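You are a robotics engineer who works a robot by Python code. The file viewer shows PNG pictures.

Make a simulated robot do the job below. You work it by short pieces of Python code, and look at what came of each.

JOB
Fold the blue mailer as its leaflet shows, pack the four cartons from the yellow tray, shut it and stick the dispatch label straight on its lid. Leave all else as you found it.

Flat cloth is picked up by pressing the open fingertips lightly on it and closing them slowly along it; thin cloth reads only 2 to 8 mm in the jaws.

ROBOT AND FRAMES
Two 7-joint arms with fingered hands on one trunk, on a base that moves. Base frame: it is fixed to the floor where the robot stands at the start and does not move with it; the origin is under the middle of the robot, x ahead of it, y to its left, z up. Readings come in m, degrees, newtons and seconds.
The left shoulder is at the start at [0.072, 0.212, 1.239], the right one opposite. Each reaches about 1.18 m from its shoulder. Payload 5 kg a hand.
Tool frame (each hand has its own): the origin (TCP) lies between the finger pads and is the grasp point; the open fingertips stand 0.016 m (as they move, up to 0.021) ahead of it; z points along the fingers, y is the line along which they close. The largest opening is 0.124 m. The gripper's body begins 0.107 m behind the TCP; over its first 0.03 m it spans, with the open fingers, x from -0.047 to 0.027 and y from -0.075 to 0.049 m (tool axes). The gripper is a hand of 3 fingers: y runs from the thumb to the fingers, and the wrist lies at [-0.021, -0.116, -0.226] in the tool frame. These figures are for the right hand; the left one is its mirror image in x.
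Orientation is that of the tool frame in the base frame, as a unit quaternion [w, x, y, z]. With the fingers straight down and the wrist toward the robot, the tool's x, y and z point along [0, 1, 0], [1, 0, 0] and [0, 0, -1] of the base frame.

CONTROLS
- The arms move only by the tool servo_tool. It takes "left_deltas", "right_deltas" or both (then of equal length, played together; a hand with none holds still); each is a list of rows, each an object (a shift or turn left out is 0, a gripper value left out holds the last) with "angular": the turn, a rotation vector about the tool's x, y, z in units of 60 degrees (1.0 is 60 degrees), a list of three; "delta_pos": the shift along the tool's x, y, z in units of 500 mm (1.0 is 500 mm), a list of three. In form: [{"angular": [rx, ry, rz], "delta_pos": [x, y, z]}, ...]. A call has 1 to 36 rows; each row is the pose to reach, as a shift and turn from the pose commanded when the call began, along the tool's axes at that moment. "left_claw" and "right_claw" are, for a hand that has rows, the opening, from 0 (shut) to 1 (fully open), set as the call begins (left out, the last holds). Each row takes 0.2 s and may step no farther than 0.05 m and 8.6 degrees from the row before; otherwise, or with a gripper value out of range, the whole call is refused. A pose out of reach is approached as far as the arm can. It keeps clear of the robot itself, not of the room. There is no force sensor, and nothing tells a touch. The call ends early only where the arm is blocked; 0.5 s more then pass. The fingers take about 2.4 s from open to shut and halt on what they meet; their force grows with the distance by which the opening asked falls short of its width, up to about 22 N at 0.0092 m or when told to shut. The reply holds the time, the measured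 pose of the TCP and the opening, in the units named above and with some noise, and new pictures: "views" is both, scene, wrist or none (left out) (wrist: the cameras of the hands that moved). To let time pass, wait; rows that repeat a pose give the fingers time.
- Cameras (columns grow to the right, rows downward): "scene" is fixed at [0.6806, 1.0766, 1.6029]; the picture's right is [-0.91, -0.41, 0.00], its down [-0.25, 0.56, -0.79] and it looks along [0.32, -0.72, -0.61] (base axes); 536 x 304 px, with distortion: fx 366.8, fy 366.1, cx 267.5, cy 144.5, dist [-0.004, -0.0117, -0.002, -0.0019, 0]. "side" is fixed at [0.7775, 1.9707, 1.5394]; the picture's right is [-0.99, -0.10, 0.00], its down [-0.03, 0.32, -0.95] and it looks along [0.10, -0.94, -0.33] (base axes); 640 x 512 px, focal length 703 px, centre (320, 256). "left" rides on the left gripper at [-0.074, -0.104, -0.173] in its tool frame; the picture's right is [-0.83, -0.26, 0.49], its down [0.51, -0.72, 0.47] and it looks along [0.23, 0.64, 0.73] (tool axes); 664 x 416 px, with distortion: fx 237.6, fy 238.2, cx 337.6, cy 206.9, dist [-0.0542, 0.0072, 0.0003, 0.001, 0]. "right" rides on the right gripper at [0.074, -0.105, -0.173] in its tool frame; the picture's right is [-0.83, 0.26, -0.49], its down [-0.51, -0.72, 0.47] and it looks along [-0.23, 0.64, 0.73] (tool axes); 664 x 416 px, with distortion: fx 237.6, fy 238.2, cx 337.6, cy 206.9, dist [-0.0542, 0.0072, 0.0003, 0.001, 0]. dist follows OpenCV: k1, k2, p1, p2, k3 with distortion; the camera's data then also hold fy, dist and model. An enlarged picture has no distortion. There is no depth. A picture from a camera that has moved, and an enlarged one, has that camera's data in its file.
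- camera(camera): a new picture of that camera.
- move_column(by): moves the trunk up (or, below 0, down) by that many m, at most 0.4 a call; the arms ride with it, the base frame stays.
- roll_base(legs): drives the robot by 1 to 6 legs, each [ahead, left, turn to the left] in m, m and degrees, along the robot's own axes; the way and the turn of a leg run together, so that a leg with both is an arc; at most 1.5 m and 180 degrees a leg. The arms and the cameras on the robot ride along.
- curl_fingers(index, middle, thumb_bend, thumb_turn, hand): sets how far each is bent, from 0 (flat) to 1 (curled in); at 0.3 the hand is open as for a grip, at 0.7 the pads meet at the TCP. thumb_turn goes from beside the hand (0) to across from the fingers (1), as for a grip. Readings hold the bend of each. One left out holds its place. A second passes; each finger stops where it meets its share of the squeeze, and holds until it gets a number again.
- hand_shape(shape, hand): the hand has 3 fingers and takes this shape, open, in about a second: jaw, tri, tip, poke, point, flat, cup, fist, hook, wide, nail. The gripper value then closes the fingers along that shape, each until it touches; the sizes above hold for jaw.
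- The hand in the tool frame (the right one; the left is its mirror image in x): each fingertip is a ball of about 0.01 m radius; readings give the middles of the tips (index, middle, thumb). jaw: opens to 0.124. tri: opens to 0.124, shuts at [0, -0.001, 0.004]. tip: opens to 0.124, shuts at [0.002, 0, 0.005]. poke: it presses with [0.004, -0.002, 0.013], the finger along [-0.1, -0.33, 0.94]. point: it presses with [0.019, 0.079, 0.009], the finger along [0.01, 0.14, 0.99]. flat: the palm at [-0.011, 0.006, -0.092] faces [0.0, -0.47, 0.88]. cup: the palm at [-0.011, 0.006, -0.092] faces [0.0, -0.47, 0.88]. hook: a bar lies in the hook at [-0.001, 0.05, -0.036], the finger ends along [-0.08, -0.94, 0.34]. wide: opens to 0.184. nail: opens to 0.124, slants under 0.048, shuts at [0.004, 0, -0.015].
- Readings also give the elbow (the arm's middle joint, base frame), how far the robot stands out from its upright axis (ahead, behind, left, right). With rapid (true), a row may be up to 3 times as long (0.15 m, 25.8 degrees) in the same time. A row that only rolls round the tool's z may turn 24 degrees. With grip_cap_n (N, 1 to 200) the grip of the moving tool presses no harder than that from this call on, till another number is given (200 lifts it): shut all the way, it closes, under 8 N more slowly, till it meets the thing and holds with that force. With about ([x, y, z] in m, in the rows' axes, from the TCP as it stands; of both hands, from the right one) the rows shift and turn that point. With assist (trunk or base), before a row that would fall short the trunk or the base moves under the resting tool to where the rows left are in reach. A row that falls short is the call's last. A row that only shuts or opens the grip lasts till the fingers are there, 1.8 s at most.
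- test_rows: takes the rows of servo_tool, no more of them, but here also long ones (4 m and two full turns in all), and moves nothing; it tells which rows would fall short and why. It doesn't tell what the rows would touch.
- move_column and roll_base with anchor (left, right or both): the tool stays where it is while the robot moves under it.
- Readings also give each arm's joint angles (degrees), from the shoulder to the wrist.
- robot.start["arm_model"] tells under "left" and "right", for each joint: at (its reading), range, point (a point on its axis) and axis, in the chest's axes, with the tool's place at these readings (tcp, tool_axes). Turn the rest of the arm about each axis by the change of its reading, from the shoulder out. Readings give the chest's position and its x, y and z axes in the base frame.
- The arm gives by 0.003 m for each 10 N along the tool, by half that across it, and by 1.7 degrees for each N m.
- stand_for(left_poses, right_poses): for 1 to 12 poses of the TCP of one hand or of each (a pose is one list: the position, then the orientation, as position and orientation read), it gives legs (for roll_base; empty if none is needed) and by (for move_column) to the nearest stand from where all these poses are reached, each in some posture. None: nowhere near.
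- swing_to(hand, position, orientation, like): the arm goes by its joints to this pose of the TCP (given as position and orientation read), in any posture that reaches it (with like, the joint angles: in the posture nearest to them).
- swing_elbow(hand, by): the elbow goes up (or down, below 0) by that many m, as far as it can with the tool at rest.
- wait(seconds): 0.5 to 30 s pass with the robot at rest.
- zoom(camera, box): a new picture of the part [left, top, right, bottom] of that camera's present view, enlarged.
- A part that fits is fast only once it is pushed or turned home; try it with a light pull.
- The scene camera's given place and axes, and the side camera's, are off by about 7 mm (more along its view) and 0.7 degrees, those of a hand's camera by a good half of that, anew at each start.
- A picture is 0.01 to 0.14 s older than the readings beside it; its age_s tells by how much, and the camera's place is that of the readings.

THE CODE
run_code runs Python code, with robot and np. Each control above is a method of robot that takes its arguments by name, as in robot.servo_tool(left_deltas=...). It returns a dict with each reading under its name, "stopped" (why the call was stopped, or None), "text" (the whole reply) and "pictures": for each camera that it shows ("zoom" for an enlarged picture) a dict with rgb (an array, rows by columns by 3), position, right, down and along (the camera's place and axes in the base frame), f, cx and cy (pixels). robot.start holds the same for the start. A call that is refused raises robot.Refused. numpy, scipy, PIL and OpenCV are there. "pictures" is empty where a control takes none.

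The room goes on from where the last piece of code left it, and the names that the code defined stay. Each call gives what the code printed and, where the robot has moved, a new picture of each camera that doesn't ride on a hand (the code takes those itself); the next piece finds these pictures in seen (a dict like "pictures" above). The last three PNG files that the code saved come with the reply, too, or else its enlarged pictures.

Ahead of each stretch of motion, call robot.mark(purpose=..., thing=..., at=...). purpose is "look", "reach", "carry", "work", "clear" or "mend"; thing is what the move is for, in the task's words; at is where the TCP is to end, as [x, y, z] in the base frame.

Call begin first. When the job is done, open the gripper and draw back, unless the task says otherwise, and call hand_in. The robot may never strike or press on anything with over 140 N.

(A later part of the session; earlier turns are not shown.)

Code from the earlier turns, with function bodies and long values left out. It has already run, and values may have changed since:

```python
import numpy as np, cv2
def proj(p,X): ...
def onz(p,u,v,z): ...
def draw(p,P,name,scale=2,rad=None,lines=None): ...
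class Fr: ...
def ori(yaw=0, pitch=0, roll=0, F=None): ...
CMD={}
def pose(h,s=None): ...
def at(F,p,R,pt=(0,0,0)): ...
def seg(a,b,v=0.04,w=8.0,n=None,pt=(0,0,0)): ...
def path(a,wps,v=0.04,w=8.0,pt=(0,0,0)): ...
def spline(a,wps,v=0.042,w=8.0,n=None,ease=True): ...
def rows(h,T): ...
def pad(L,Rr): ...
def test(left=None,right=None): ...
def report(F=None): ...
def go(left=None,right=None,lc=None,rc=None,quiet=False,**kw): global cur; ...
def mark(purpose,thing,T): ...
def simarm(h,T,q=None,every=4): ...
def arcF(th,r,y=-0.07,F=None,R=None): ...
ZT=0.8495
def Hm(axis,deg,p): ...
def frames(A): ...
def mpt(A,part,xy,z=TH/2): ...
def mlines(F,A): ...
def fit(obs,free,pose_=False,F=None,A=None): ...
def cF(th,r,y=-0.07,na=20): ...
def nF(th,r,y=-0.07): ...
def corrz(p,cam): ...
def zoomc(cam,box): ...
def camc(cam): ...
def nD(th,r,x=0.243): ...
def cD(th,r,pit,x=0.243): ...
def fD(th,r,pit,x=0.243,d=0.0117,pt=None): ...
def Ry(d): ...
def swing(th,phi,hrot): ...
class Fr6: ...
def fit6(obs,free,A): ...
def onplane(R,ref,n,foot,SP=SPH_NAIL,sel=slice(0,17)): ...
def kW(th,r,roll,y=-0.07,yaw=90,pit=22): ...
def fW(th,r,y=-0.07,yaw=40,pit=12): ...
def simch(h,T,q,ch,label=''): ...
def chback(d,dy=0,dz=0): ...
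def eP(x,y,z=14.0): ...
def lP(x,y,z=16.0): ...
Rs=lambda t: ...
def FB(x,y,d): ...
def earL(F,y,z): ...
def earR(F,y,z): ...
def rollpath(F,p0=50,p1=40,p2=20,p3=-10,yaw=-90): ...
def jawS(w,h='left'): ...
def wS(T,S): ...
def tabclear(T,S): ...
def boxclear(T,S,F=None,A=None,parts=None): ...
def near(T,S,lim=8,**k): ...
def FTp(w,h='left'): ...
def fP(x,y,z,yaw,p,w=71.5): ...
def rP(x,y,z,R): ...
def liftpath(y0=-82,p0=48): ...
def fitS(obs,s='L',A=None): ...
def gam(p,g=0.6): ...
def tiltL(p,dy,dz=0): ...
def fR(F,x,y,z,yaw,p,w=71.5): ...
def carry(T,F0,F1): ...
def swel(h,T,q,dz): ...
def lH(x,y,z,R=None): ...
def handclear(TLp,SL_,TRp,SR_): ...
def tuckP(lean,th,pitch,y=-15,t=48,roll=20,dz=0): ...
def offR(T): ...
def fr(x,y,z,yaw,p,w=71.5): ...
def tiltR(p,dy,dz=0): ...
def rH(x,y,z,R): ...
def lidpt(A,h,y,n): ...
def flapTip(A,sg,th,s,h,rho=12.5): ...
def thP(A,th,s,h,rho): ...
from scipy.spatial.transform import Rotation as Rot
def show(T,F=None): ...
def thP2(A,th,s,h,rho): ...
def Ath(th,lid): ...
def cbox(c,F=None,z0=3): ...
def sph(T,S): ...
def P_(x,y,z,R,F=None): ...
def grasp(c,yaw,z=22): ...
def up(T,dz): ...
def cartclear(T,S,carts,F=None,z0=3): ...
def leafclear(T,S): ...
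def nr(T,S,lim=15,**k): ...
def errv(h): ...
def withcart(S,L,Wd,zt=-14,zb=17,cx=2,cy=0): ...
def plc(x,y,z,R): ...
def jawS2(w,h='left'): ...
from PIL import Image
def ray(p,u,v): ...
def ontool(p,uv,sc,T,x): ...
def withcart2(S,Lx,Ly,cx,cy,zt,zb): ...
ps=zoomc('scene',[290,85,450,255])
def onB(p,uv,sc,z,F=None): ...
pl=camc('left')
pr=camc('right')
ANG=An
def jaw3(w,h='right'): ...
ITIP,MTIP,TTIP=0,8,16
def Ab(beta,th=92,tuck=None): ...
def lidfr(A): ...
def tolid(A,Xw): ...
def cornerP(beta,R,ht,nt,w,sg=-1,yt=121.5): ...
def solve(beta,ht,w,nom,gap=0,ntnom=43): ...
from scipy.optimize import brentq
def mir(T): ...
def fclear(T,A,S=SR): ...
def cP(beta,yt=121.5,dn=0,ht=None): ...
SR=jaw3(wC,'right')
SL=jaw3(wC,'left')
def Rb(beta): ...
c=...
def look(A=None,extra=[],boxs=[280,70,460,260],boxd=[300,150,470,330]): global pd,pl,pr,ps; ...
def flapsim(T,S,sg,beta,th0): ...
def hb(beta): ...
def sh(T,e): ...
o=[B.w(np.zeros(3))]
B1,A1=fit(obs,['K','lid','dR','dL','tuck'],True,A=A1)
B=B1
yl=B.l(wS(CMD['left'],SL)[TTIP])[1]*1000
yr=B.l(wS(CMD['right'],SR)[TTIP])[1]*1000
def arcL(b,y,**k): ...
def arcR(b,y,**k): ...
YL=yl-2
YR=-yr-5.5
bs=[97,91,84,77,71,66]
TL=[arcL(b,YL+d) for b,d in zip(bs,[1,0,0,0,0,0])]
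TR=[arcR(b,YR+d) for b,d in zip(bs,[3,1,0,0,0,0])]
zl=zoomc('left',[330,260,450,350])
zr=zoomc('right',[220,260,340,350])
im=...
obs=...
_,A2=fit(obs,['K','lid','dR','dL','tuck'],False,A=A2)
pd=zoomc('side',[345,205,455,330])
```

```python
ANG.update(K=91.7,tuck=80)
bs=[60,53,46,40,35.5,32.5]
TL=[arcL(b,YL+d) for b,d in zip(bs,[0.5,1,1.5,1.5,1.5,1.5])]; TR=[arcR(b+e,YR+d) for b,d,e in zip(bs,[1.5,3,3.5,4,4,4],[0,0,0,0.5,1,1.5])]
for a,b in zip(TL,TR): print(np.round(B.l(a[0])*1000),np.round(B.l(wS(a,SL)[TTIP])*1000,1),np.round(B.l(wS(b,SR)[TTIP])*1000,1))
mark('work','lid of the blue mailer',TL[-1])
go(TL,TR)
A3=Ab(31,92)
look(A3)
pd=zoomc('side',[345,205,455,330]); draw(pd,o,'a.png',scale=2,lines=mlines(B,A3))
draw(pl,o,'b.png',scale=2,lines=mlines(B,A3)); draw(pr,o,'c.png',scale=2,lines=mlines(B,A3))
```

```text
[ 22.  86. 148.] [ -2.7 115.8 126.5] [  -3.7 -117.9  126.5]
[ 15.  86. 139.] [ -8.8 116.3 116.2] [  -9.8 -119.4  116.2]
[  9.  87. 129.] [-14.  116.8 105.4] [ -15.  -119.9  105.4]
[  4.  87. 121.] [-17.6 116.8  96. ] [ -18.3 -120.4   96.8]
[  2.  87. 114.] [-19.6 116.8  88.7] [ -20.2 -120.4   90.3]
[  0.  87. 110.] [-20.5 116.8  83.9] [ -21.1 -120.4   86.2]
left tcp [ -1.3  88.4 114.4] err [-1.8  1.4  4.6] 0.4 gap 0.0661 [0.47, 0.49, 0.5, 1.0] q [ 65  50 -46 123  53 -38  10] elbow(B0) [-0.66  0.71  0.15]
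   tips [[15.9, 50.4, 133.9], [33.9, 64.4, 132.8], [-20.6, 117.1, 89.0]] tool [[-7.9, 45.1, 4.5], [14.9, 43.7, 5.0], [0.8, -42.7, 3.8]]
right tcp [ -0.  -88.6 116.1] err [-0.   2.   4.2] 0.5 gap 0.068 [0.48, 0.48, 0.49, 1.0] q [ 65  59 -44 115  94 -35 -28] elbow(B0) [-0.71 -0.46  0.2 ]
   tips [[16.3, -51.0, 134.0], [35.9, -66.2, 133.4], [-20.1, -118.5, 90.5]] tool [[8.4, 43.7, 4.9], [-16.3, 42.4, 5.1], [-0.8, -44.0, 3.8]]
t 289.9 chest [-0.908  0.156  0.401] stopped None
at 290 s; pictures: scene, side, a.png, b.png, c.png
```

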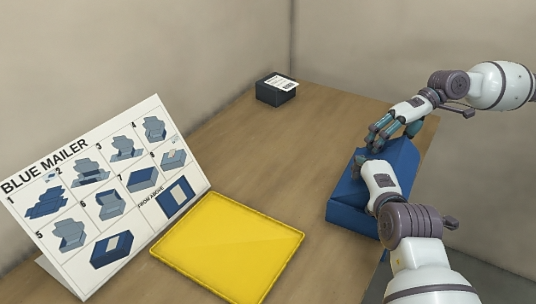

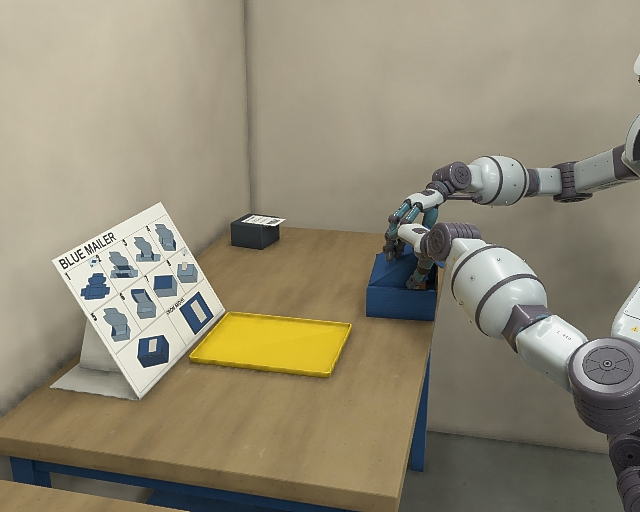

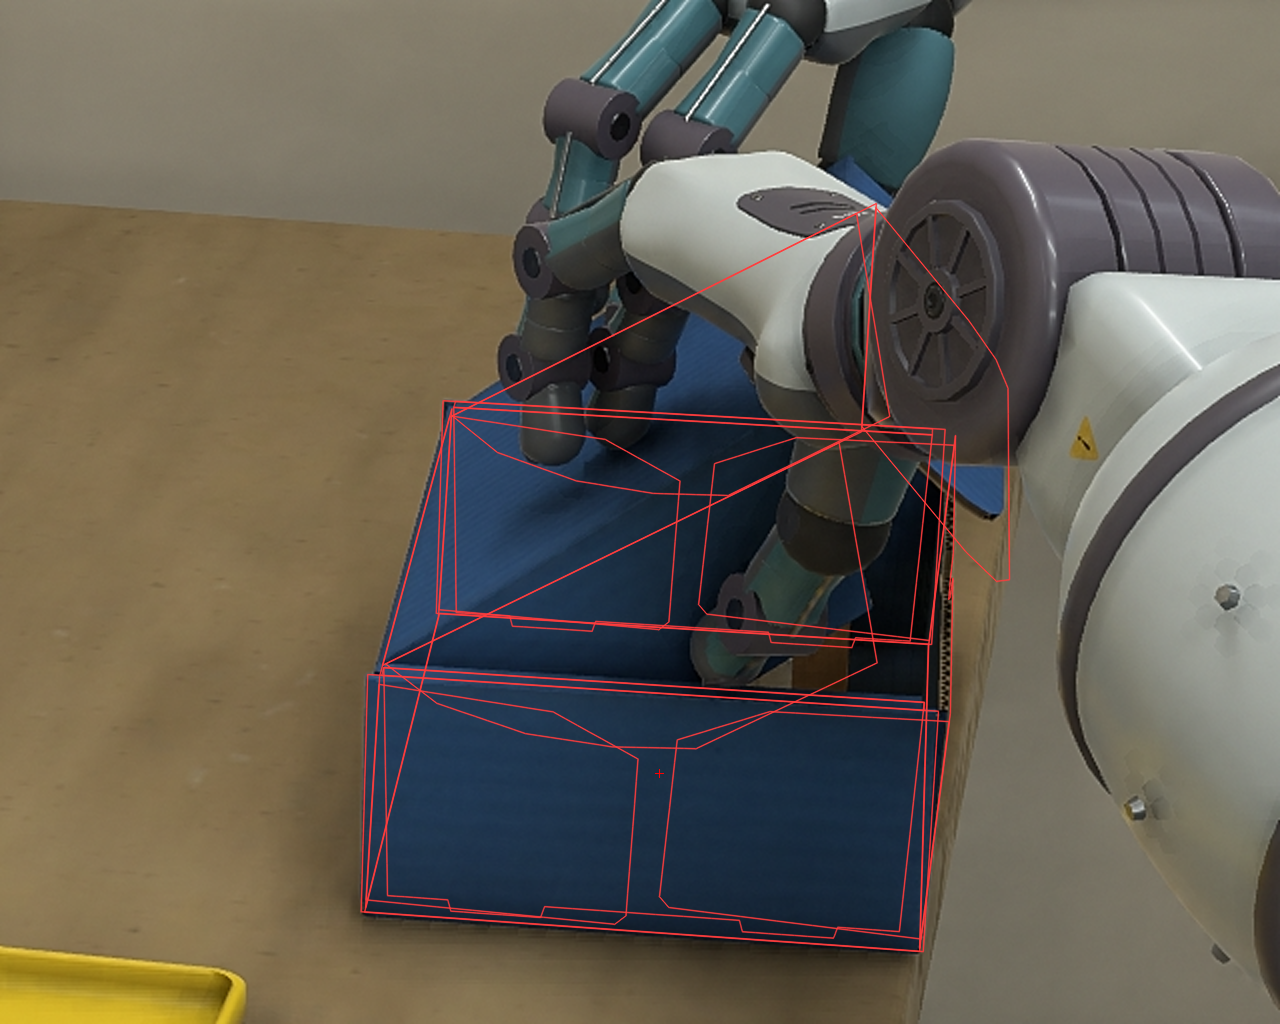

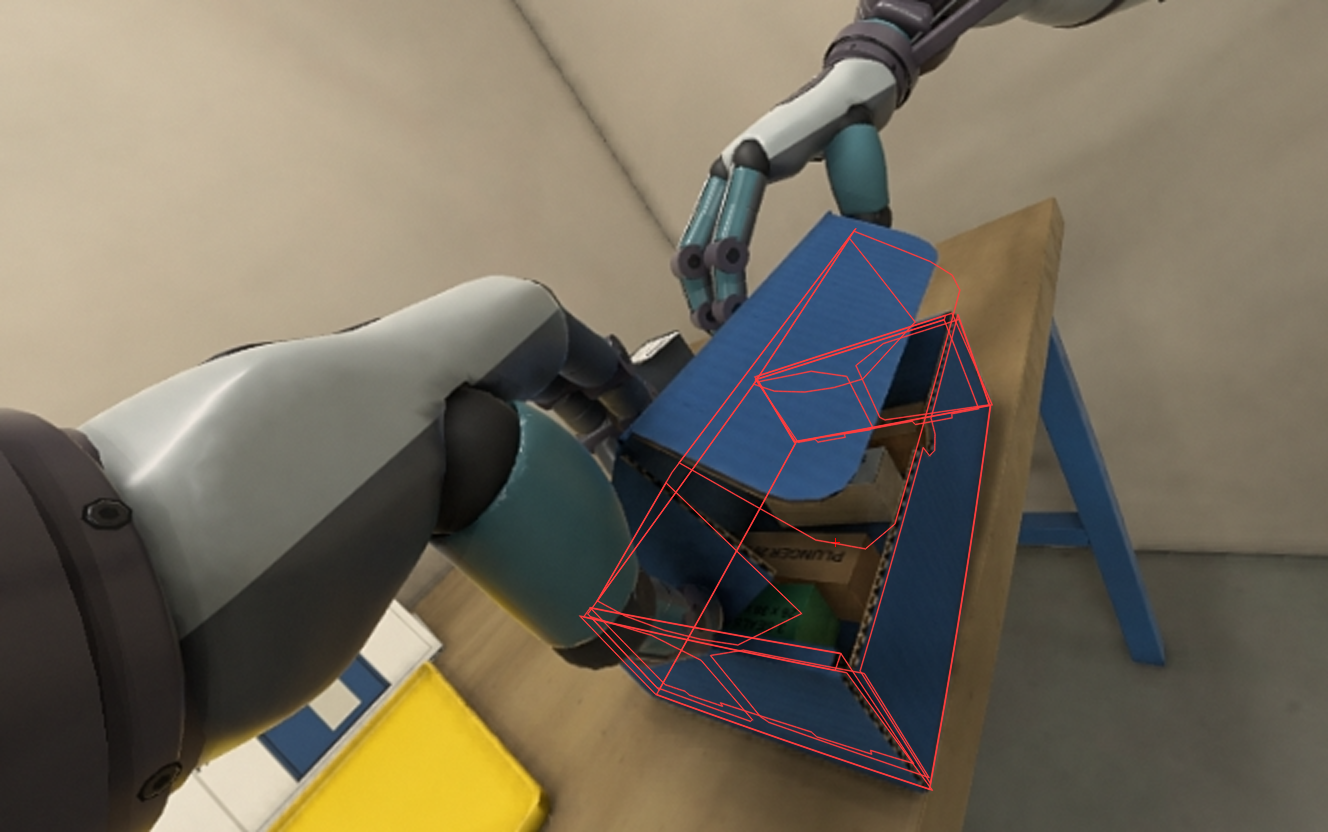

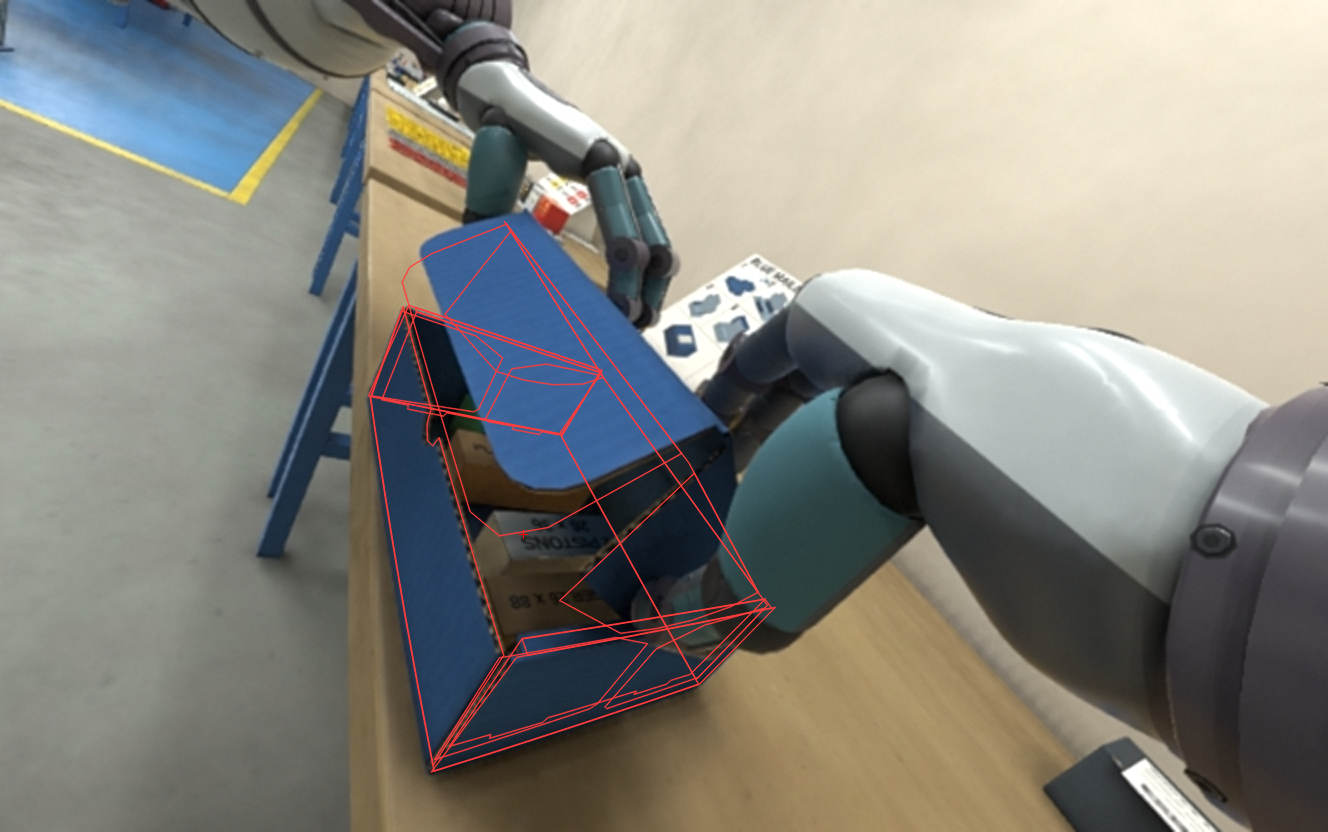

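```python
obs=[(pl,(621,440),2,'lid',(306,109.5)),(pl,(828,213),2,'lid',(306,-109.5)),(pr,(728,431),2,'lid',(306,-109.5)),(pr,(527,212),2,'lid',(306,109.5)),(pl,(773,574),2,'dL',(277,173.5)),(pr,(589,564),2,'dR',(277,-173.5)),(pd,(872,604),2,'dL',(277,173.5)),(pl,(822,499),2,'tuck',(367,99)),(pr,(527,488),2,'tuck',(367,-99))]
_,A3=fit(obs,['K','lid','dR','dL','tuck'],False,A=A3)
print('beta',180-A3['K']-A3['lid'])
print(tolid(A3,wS(pose('left'),SL[[0,TTIP]])),tolid(A3,wS(pose('right'),SR[[0,TTIP]])))
draw(pl,o,'b.png',scale=2,lines=mlines(B,A3))
```

```text
{'K': np.float64(91.4), 'lid': np.float64(51.3), 'dR': np.float64(94.0), 'dL': np.float64(95.2), 'tuck': np.float64(77.0)} pose(B0) [-277.9   96.8    0. ] 3.67 res mm [ 1.6  0.7  1.2  1.3  1.6  0.9  1.3 -2.2  1.6  0.3 -1.9  0.7 -0.2  0.6
  0.5 -0.5  3.7 -0.7]
beta 37.329095390219976
[[ 86.15064744  50.36828599  -8.74995918]
 [ 88.45849268 118.02350399  48.98170742]] [[  85.70912314  -50.38146999  -10.5885503 ]
 [  88.78095007 -118.4911734    46.57028262]]
at 290 s; pictures: b.png
```

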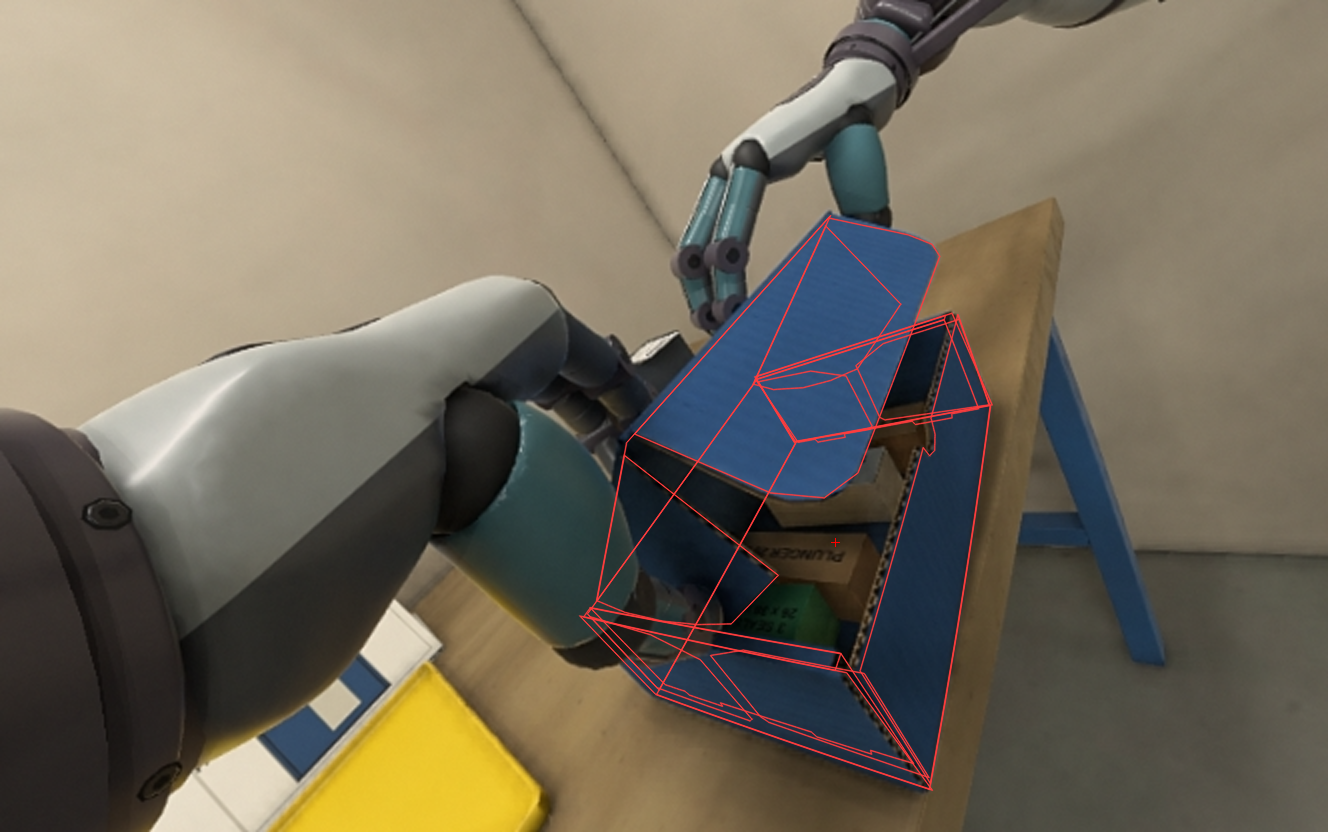

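```python
ANG.update(K=91.4,tuck=77.5)
wF=34; SF=jaw3(wF,'right'); THF=np.array([0,-wF-0.5,3.5])/1000
def frontP(beta,ht,nt,gap,y=-50,yaw=18):
    A=Ab(beta)
    def f(p):
        T=at(B,lidpt(A,ht,y,nt),ori(yaw,p,0),THF); q=tolid(A,wS(T,SF[[ITIP,MTIP]])); return q[:,2].max()+10+gap
    p=brentq(f,-25,60); return at(B,lidpt(A,ht,y,nt),ori(yaw,p,0),THF),p
for args in [(32,181,33,5),(32,172,35,2),(32,162,37,1),(31,155,38,0),(25,155,38,0),(19.5,155,38,0)]:
    T,p=frontP(*args); A=Ab(args[0],90)
    th=77.5
    while th<130:
        A['tuck']=th; c=boxclear(T,SF[16:],A=A,parts=['tuck'])['tuck']
        if c[0]>=0: break
        th+=0.5
    tip=mpt(A,'tuck',(373,0))*1000
    print(args,round(p,1),np.round(B.l(T[0])*1000),'tuck',th,16+c[1],'tip',np.round(tip),'fingers',np.round(tolid(A,wS(T,SF[[ITIP,MTIP]]))).tolist(),nr(T,SF,8,A=A),handclear(pose('left'),SL,T,SF))
# left: lower the index by turning about the thumb tip
TLc=CMD['left']; thw=wS(TLc,SL)[TTIP]
def leftadj(ang,dy,dz):
    Rr=Rot.from_rotvec(B.R[:,1]*np.radians(ang)).as_matrix()
    return (thw+Rr@(TLc[0]-thw)+B.R@np.array([0,dy,dz])/1000,Rr@TLc[1])
for ang in (0,3,5,7):
    T=leftadj(ang,2.5,-2); print(ang,np.round(B.l(wS(T,SL)[0])*1000,1),np.round(B.l(wS(T,SL)[8])*1000,1))
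```

```text
(32, 181, 33, 5) 17.6 [-63. -40. 155.] tuck 77.5 16 tip [-100.    0.  107.] fingers [[141.0, -21.0, -15.0], [134.0, -45.0, -19.0]] {'lid': (3.8, 0), 'tuck': (7.7, 16)} (66, (np.int64(2), np.int64(2)))
(32, 172, 35, 2) 16.4 [-56. -40. 148.] tuck 80.0 16 tip [-98.   0. 105.] fingers [[130.0, -21.0, -12.0], [124.0, -45.0, -16.0]] {'lid': (0.8, 0), 'tuck': (0.1, 16)} (60, (np.int64(2), np.int64(2)))
(32, 162, 37, 1) 17.6 [-49. -40. 142.] tuck 95.5 16 tip [-83.   0.  95.] fingers [[122.0, -21.0, -11.0], [115.0, -45.0, -15.0]] {'lid': (-0.2, 0), 'tuck': (0.0, 16)} (56, (np.int64(2), np.int64(2)))
(31, 155, 38, 0) 18.5 [-45. -40. 135.] tuck 106.5 16 tip [-71.   0.  88.] fingers [[114.0, -21.0, -10.0], [108.0, -45.0, -14.0]] {'lid': (-1.2, 0), 'tuck': (0.3, 16)} (54, (np.int64(2), np.int64(2)))
(25, 155, 38, 0) 23.7 [-50. -41. 122.] tuck 106.5 16 tip [-72.   0.  72.] fingers [[114.0, -22.0, -10.0], [107.0, -46.0, -13.0]] {'lid': (-1.2, 0), 'tuck': (0.3, 16)} (58, (np.int64(2), np.int64(2)))
(19.5, 155, 38, 0) 28.5 [-54. -41. 109.] tuck 106.5 16 tip [-71.   0.  58.] fingers [[114.0, -23.0, -10.0], [106.0, -46.0, -13.0]] {'F': (4.3, 16), 'lid': (-1.2, 0), 'tuck': (0.3, 16)} (62, (np.int64(2), np.int64(2)))
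0 [ 16.3  51.3 126.1] [ 36.7  65.7 126.1]
3 [ 18.5  51.3 124.1] [ 38.9  65.7 123. ]
5 [ 20.   51.3 122.7] [ 40.3  65.7 120.9]
7 [ 21.4  51.3 121.3] [ 41.7  65.7 118.8]
at 290 s; pictures: none, as the robot has not moved
```

```python
LH2=leftadj(0,3,-2.5)
TRc=CMD['right']
P1=frontP(37,184,33,6)[0]; P1=(P1[0]-B.R@np.array([0,0.001,0.002]),P1[1])
def addB(T,d,R=None): return (T[0]+B.R@np.array(d)/1000,T[1] if R is None else R)
W=[addB(TRc,(2,-13,11)),addB(TRc,(-8,-24,27),ori(48,27,0)),P_(-45,-116,155,ori(36,20,0)),P_(-66,-90,166,ori(25,15,0)),P_(-66,-58,167,ori(19,13,0)),P1]
TR=spline(TRc,W,v=0.022)
A=Ab(37.3,88)
for i,T in enumerate(TR):
    S=jaw3(max(34,44-4*i),'right'); Tm=addB(T,(0,1.5,3))
    print(np.round(B.l(T[0])*1000),nr(Tm,S,12,A=A),handclear(pose('left'),SL,T,S)[0])
simarm('right',TR,every=2)
```

```text
Traceback (most recent call last):
  File "code180", line 7, in <module>
    TR=spline(TRc,W,v=0.022)
  File "code18", line 31, in spline
    for i in range(len(K)-1): d.append(d[-1]+max(np.linalg.norm(K[i][0]-K[i+1][0])/v,ang(K[i][1],K[i+1][1])/w,1e-3))
                                                                                     ~~~^^^^^^^^^^^^^^^^^^^
TypeError: 'int' object is not callable
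at 290 s; pictures: none, as the robot has not moved
```

```python
def ang(R1,R2): return np.degrees(np.linalg.norm(Rot.from_matrix(R1.T@R2).as_rotvec()))
import types
def allnames(c):
    s=set(c.co_names)
    for k in c.co_consts:
        if hasattr(k,'co_names'): s|=allnames(k)
    return s
mine={'ray','up','sh','mir','look','show','grasp','solve','nr','plc','sph','edge','keys','pre','im','obs','args','tip','arc','bs','ok','worst','oth','cbox','errv','Ab','hb','Rb','cP','o','e','r','a','b','c','p','q','u','T','S','A','W','th','nt','beta','w','x','n','f','i','P_','onB','ontool','uv','nm','rr','X','s','rho','lid','yt','dn','v','l'}
for nme,fn in list(globals().items()):
    if isinstance(fn,types.FunctionType):
        fnm=fn.__code__.co_filename
        try: num=int(fnm.replace('code',''))
        except: continue
        if num<131:
            hit=allnames(fn.__code__)&mine
            if hit-{'l','w','x','o','T'}: print(nme,fnm,hit)
```

```text
onz code5 {'ray'}
tri code5 {'ray', 'solve'}
resid code9 {'S'}
intool code12 {'ray'}
at 290 s; pictures: none, as the robot has not moved
```

```python
def ray(p,u,v):
    fy=p.get('fy',p['f']) or p['f']
    if p.get('dist') is not None and np.any(np.array(p['dist'])!=0):
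        Kc=np.array([[p['f'],0,p['cx']],[0,fy,p['cy']],[0,0,1.]])
        xy=cv2.undistortPointsIter(np.array([[[u,v]]],float),Kc,np.array(p['dist'],float),None,None,(3,50,1e-9))[0,0] if hasattr(cv2,'undistortPointsIter') else cv2.undistortPoints(np.array([[[u,v]]],float),Kc,np.array(p['dist'],float))[0,0]
    else: xy=((u-p['cx'])/p['f'],(v-p['cy'])/fy)
    d=np.array(p['along'])+np.array(p['right'])*xy[0]+np.array(p['down'])*xy[1]
    return np.array(p['position']),d/np.linalg.norm(d)
for p_ in (pl,pr,pd,ps):
    X=B.w(np.array([-0.08,0.1,0.0])); u_=proj(p_,X)[0]; print(np.round((np.array(onz(p_,u_[0],u_[1],ZT))-X)*1000,2))
TR=spline(TRc,W,v=0.022)
A=Ab(37.3,88)
for i,T in enumerate(TR):
    S_=jaw3(max(34,44-4*i),'right'); Tm=addB(T,(0,1.5,3))
    print(np.round(B.l(T[0])*1000),nr(Tm,S_,12,A=A),handclear(pose('left'),SL,T,S_)[0])
simarm('right',TR,every=2)
```

```text
[0.01 0.   0.  ]
[-0.03  0.05  0.  ]
[ 0.06 -0.06  0.  ]
[0.04 0.07 0.  ]
[  2. -99. 118.] {'lid': (4.7, 0), 'dR': (4.9, 16), 'sR': (9.9, 16), 'aR': (9.9, 16)} 91
[  -3. -112.  134.] {'lid': (11.9, 0)} 109
[ -18. -115.  145.] {'lid': (9.3, 0)} 117
[ -39. -116.  153.] {'lid': (1.7, 0), 'dR': (11.2, 8)} 123
[ -55. -110.  160.] {'lid': (-1.4, 0), 'tuck': (2.4, 0), 'dR': (7.3, 8)} 123
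[-66. -91. 166.] {'lid': (-2.9, 0), 'tuck': (-2.8, 0)} 111
[-66. -70. 167.] {'lid': (-2.3, 0), 'tuck': (-2.1, 0)} 93
[-64. -50. 167.] {'lid': (0.5, 0), 'tuck': (1.3, 0)} 76
[-58. -41. 168.] {'lid': (4.8, 0), 'tuck': (6.9, 0)} 66
0 [ 65.  60. -43. 114.  96. -35. -30.] 0.0 elbow [-0.72 -0.46  0.2 ] fore [-0.51 -0.3   0.23]
2 [ 69.  65. -46. 122.  75. -37.  -1.] 0.0 elbow [-0.73 -0.48  0.24] fore [-0.54 -0.3   0.28]
4 [ 71.  65. -45. 132.  55. -52.  27.] 0.0 elbow [-0.73 -0.48  0.25] fore [-0.57 -0.28  0.3 ]
6 [ 75.  56. -47. 136.  44. -71.  43.] 0.0 elbow [-0.67 -0.44  0.22] fore [-0.56 -0.22  0.3 ]
8 [ 76.  51. -49. 136.  39. -77.  48.] 0.0 elbow [-0.64 -0.41  0.2 ] fore [-0.54 -0.18  0.29]
at 290 s; pictures: none, as the robot has not moved
```

```python
W=[addB(TRc,(2,-13,11)),addB(TRc,(-8,-24,29),ori(48,27,0)),P_(-45,-116,163,ori(37,22,0)),P_(-66,-90,176,ori(27,17,0)),P_(-65,-60,175,ori(20,14,0)),P1]
TR=spline(TRc,W,v=0.024)
for i,T in enumerate(TR):
    S_=jaw3(max(34,44-4*i),'right'); Tm=addB(T,(0,1.5,3))
    print(np.round(B.l(T[0])*1000),nr(Tm,S_,12,A=A),handclear(pose('left'),SL,T,S_)[0])
print([j['range'] for j in robot.start['arm_model']['right']['joints']] if 'joints' in robot.start['arm_model']['right'] else robot.start['arm_model']['right'].keys())
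fut=[frontP(*a)[0] for a in [(36,172,35,2),(33,162,37,1),(31,155,38,0),(25,155,38,0),(19.5,155,38,0)]]
simarm('right',TR+fut,every=2)
r_=test([LH2]*len(TR+fut),TR+fut)
```

```text
[  2. -99. 118.] {'lid': (4.8, 0), 'dR': (5.2, 16), 'sR': (10.2, 16), 'aR': (10.2, 16)} 92
[  -3. -112.  135.] {} 109
[ -18. -115.  148.] {} 118
[ -38. -116.  159.] {'lid': (8.1, 0)} 124
[ -54. -111.  169.] {'lid': (6.6, 0), 'tuck': (6.9, 0)} 126
[-66. -92. 176.] {'lid': (6.7, 0), 'tuck': (6.7, 0)} 114
[-66. -71. 176.] {'lid': (5.9, 0), 'tuck': (5.9, 0)} 96
[-62. -50. 173.] {'lid': (5.5, 0), 'tuck': (5.6, 0)} 77
[-58. -41. 168.] {'lid': (4.8, 0), 'tuck': (6.9, 0)} 66
dict_keys(['at', 'range', 'point', 'axis', 'slides', 'tcp', 'tool_axes'])
0 [ 65.  60. -43. 114.  96. -35. -30.] 0.0 elbow [-0.72 -0.46  0.2 ] fore [-0.51 -0.3   0.23]
2 [ 69.  65. -45. 122.  76. -37.  -2.] 0.0 elbow [-0.73 -0.48  0.24] fore [-0.54 -0.3   0.28]
4 [ 70.  66. -44. 131.  57. -48.  25.] 0.0 elbow [-0.73 -0.49  0.25] fore [-0.57 -0.28  0.31]
6 [ 75.  57. -46. 136.  45. -70.  42.] 0.0 elbow [-0.67 -0.45  0.22] fore [-0.56 -0.22  0.31]
8 [ 76.  51. -49. 136.  39. -77.  47.] 0.0 elbow [-0.64 -0.41  0.2 ] fore [-0.54 -0.18  0.29]
10 [ 73.  51. -50. 135.  34. -73.  48.] 0.0 elbow [-0.65 -0.41  0.18] fore [-0.55 -0.18  0.27]
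12 [ 66.  53. -50. 137.  22. -65.  51.] 0.0 elbow [-0.69 -0.42  0.17] fore [-0.57 -0.19  0.24]
13 [ 61.  54. -49. 137.  14. -60.  53.] 0.0 elbow [-0.71 -0.43  0.15] fore [-0.59 -0.2   0.21]
every row is in reach
left fingertips at the last pose, as now bent (base frame): [[0.76, 0.371, 0.976], [0.779, 0.384, 0.975], [0.727, 0.439, 0.933]]
right fingertips at the last pose, as now bent (base frame): [[0.722, 0.3, 0.976], [0.727, 0.277, 0.975], [0.649, 0.273, 0.935]]
at 290 s; pictures: scene, side
```

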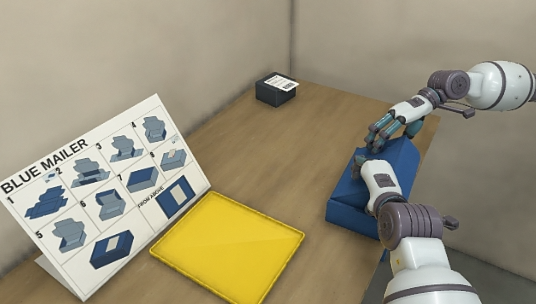

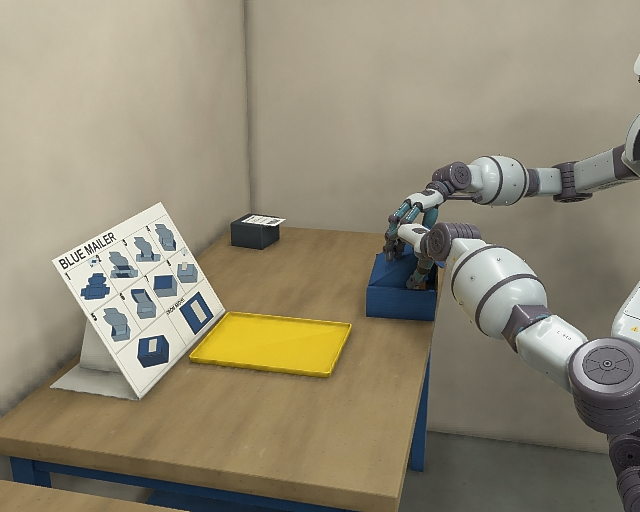

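```python
print(robot.start['arm_model']['right']['range'])
mark('reach','tuck flap of the blue mailer',TR[-1])
go([LH2]*len(TR),TR,rc=0.38)
A3=Ab(37.3,88)
look(A3)
pd=zoomc('side',[345,205,455,330]); draw(pd,o,'a.png',scale=2,lines=mlines(B,A3))
draw(pl,o,'b.png',scale=2,lines=mlines(B,A3)); draw(pr,o,'c.png',scale=2,lines=mlines(B,A3))
```

```text
[[-66.0, 170.0], [-23.0, 147.0], [-147.0, 147.0], [2.0, 144.0], [-164.0, 164.0], [-115.0, 115.0], [-172.0, 172.0]]
left tcp [ -1.2  88.8 114.8] err [-1.6 -1.2  7.5] 0.4 gap 0.0698 [0.49, 0.49, 0.45, 1.0] q [ 65  50 -46 123  54 -38  10] elbow(B0) [-0.66  0.71  0.15]
   tips [[14.2, 52.7, 132.5], [34.1, 64.8, 133.2], [-22.8, 117.3, 89.8]] tool [[-8.3, 42.0, 4.7], [14.9, 43.7, 5.0], [-1.2, -43.5, 2.9]]
right tcp [-60.1 -39.2 169.5] err [-2.   1.8  1.4] 0.3 gap 0.0477 [0.55, 0.55, 0.55, 1.0] q [ 75  50 -47 136  38 -78  47] elbow(B0) [-0.63 -0.41  0.19]
   tips [[-30.6, -21.5, 173.0], [-23.6, -43.7, 174.1], [-90.7, -49.7, 158.4]] tool [[7.6, 33.4, 5.1], [-15.7, 33.4, 4.0], [-0.4, -34.1, 2.6]]
t 292.9 chest [-0.907  0.154  0.4  ] stopped None
at 293 s; pictures: scene, side, a.png, b.png, c.png
```

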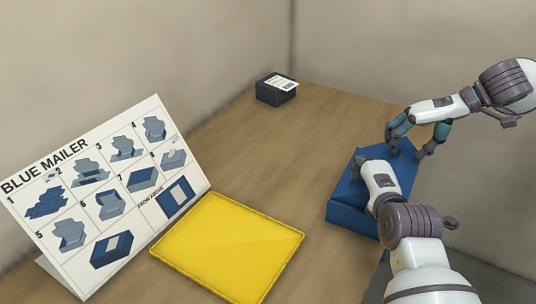

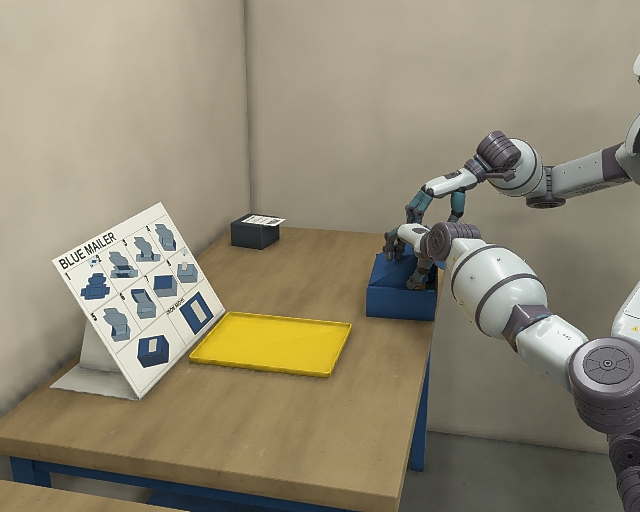

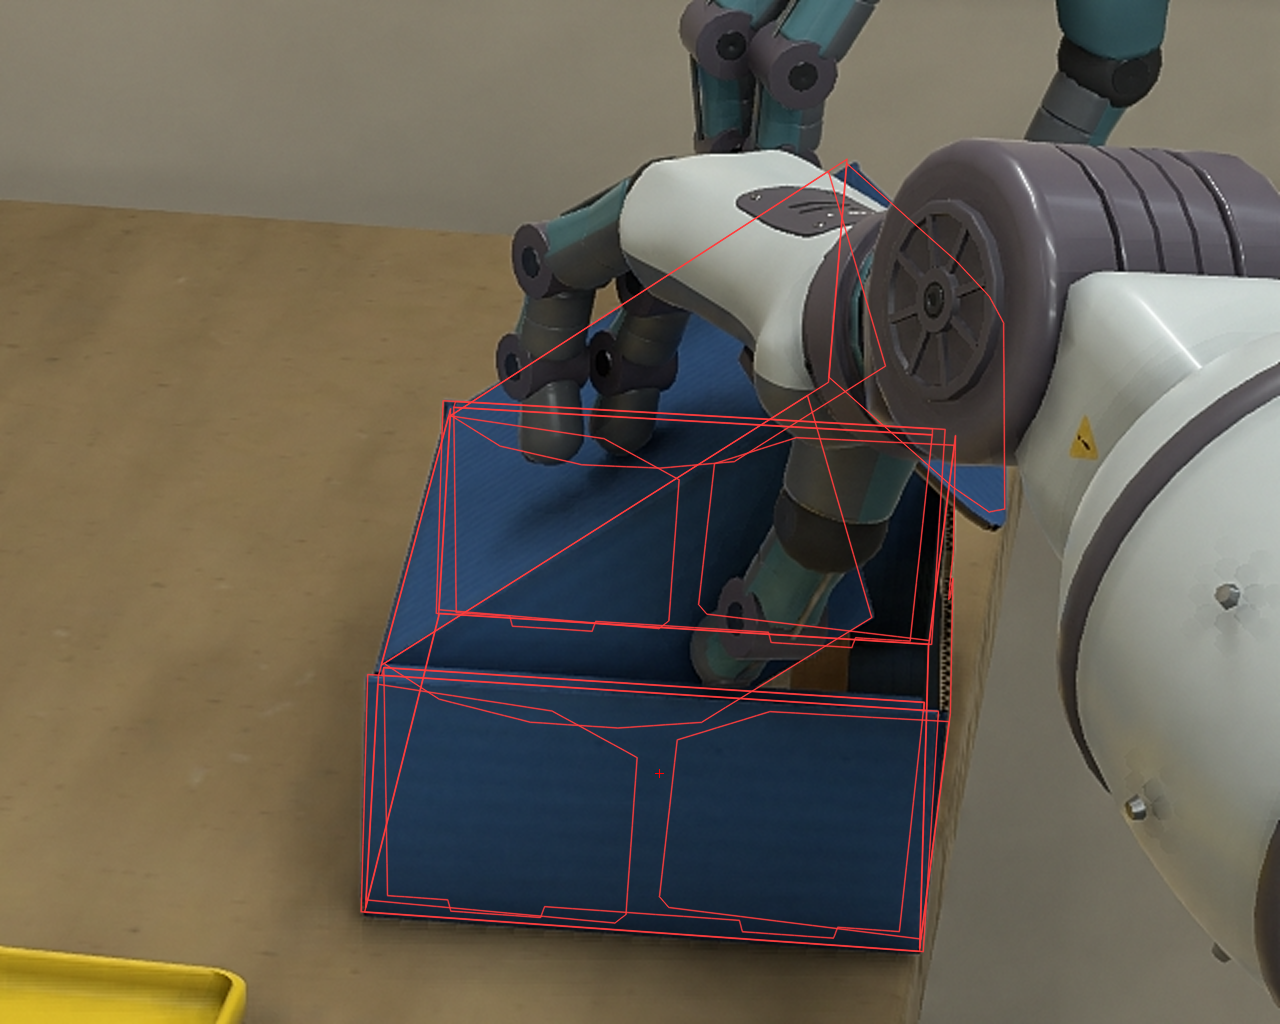

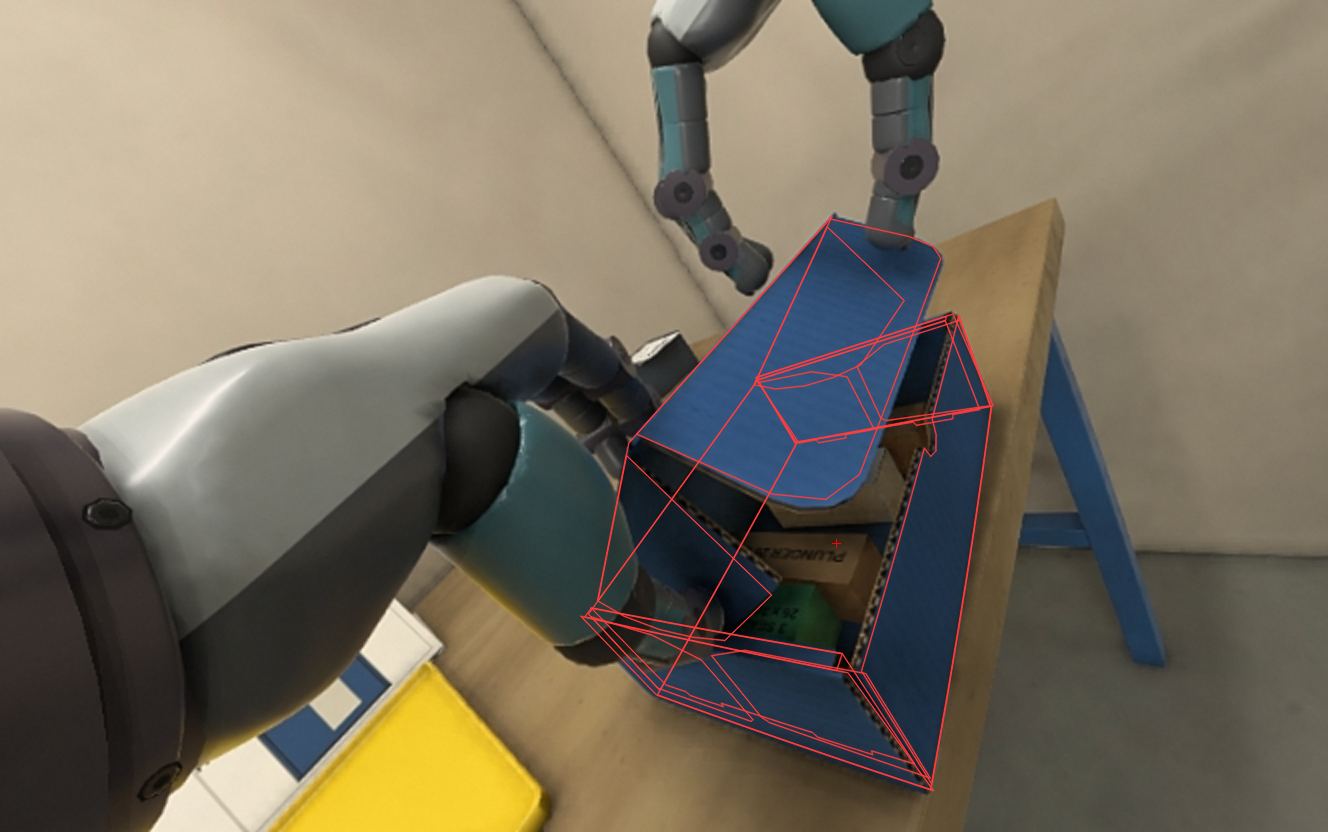

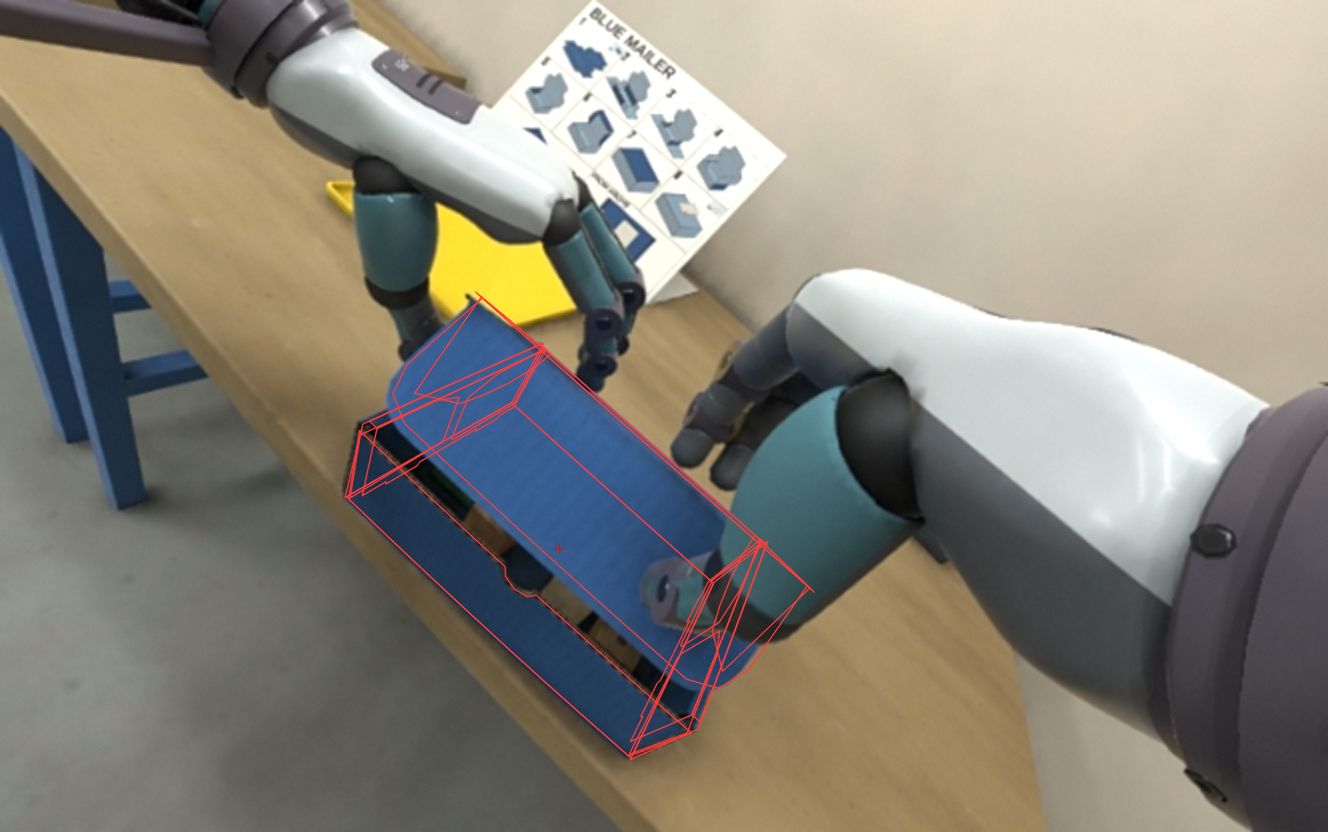

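```python
eR=errv('right')*0.9
TR=[sh(frontP(*a)[0],eR) for a in [(36.5,176,34,3),(35.5,168,36,1.5),(34,161,37,0.5),(31.5,156.5,38,0),(28.5,155.5,38,0)]]
mark('work','tuck flap of the blue mailer',TR[-1])
go(None,TR)
A4=Ab(28.5,95,105)
look(A4)
pd=zoomc('side',[385,245,455,315]); draw(pd,o,'a.png',scale=2,lines=mlines(B,A4))
draw(pl,o,'b.png',scale=2,lines=mlines(B,A4)); draw(pr,o,'c.png',scale=2,lines=mlines(B,A4))
```

```text
left tcp [ -1.4  92.6 112.6] err [-1.8  2.6  5.3] 0.3 gap 0.0616 [0.49, 0.49, 0.52, 1.0] q [ 65  50 -46 123  54 -38  10] elbow(B0) [-0.67  0.71  0.15]
   tips [[14.0, 56.5, 130.2], [33.4, 70.0, 130.2], [-18.6, 118.7, 89.5]] tool [[-8.3, 42.0, 4.7], [15.3, 42.1, 4.8], [1.0, -38.6, 3.7]]
right tcp [-47.1 -40.6 131.7] err [-1.4  1.4  3.1] 0.3 gap 0.0485 [0.55, 0.55, 0.54, 1.0] q [ 68  52 -48 136  28 -69  48] elbow(B0) [-0.67 -0.41  0.17]
   tips [[-18.0, -23.1, 138.6], [-11.2, -45.4, 139.8], [-76.9, -49.6, 117.3]] tool [[7.6, 33.4, 5.1], [-15.7, 33.4, 4.0], [0.7, -34.2, 2.5]]
t 294.4 chest [-0.908  0.155  0.4  ] stopped None
at 294 s; pictures: scene, side, a.png, b.png, c.png
```

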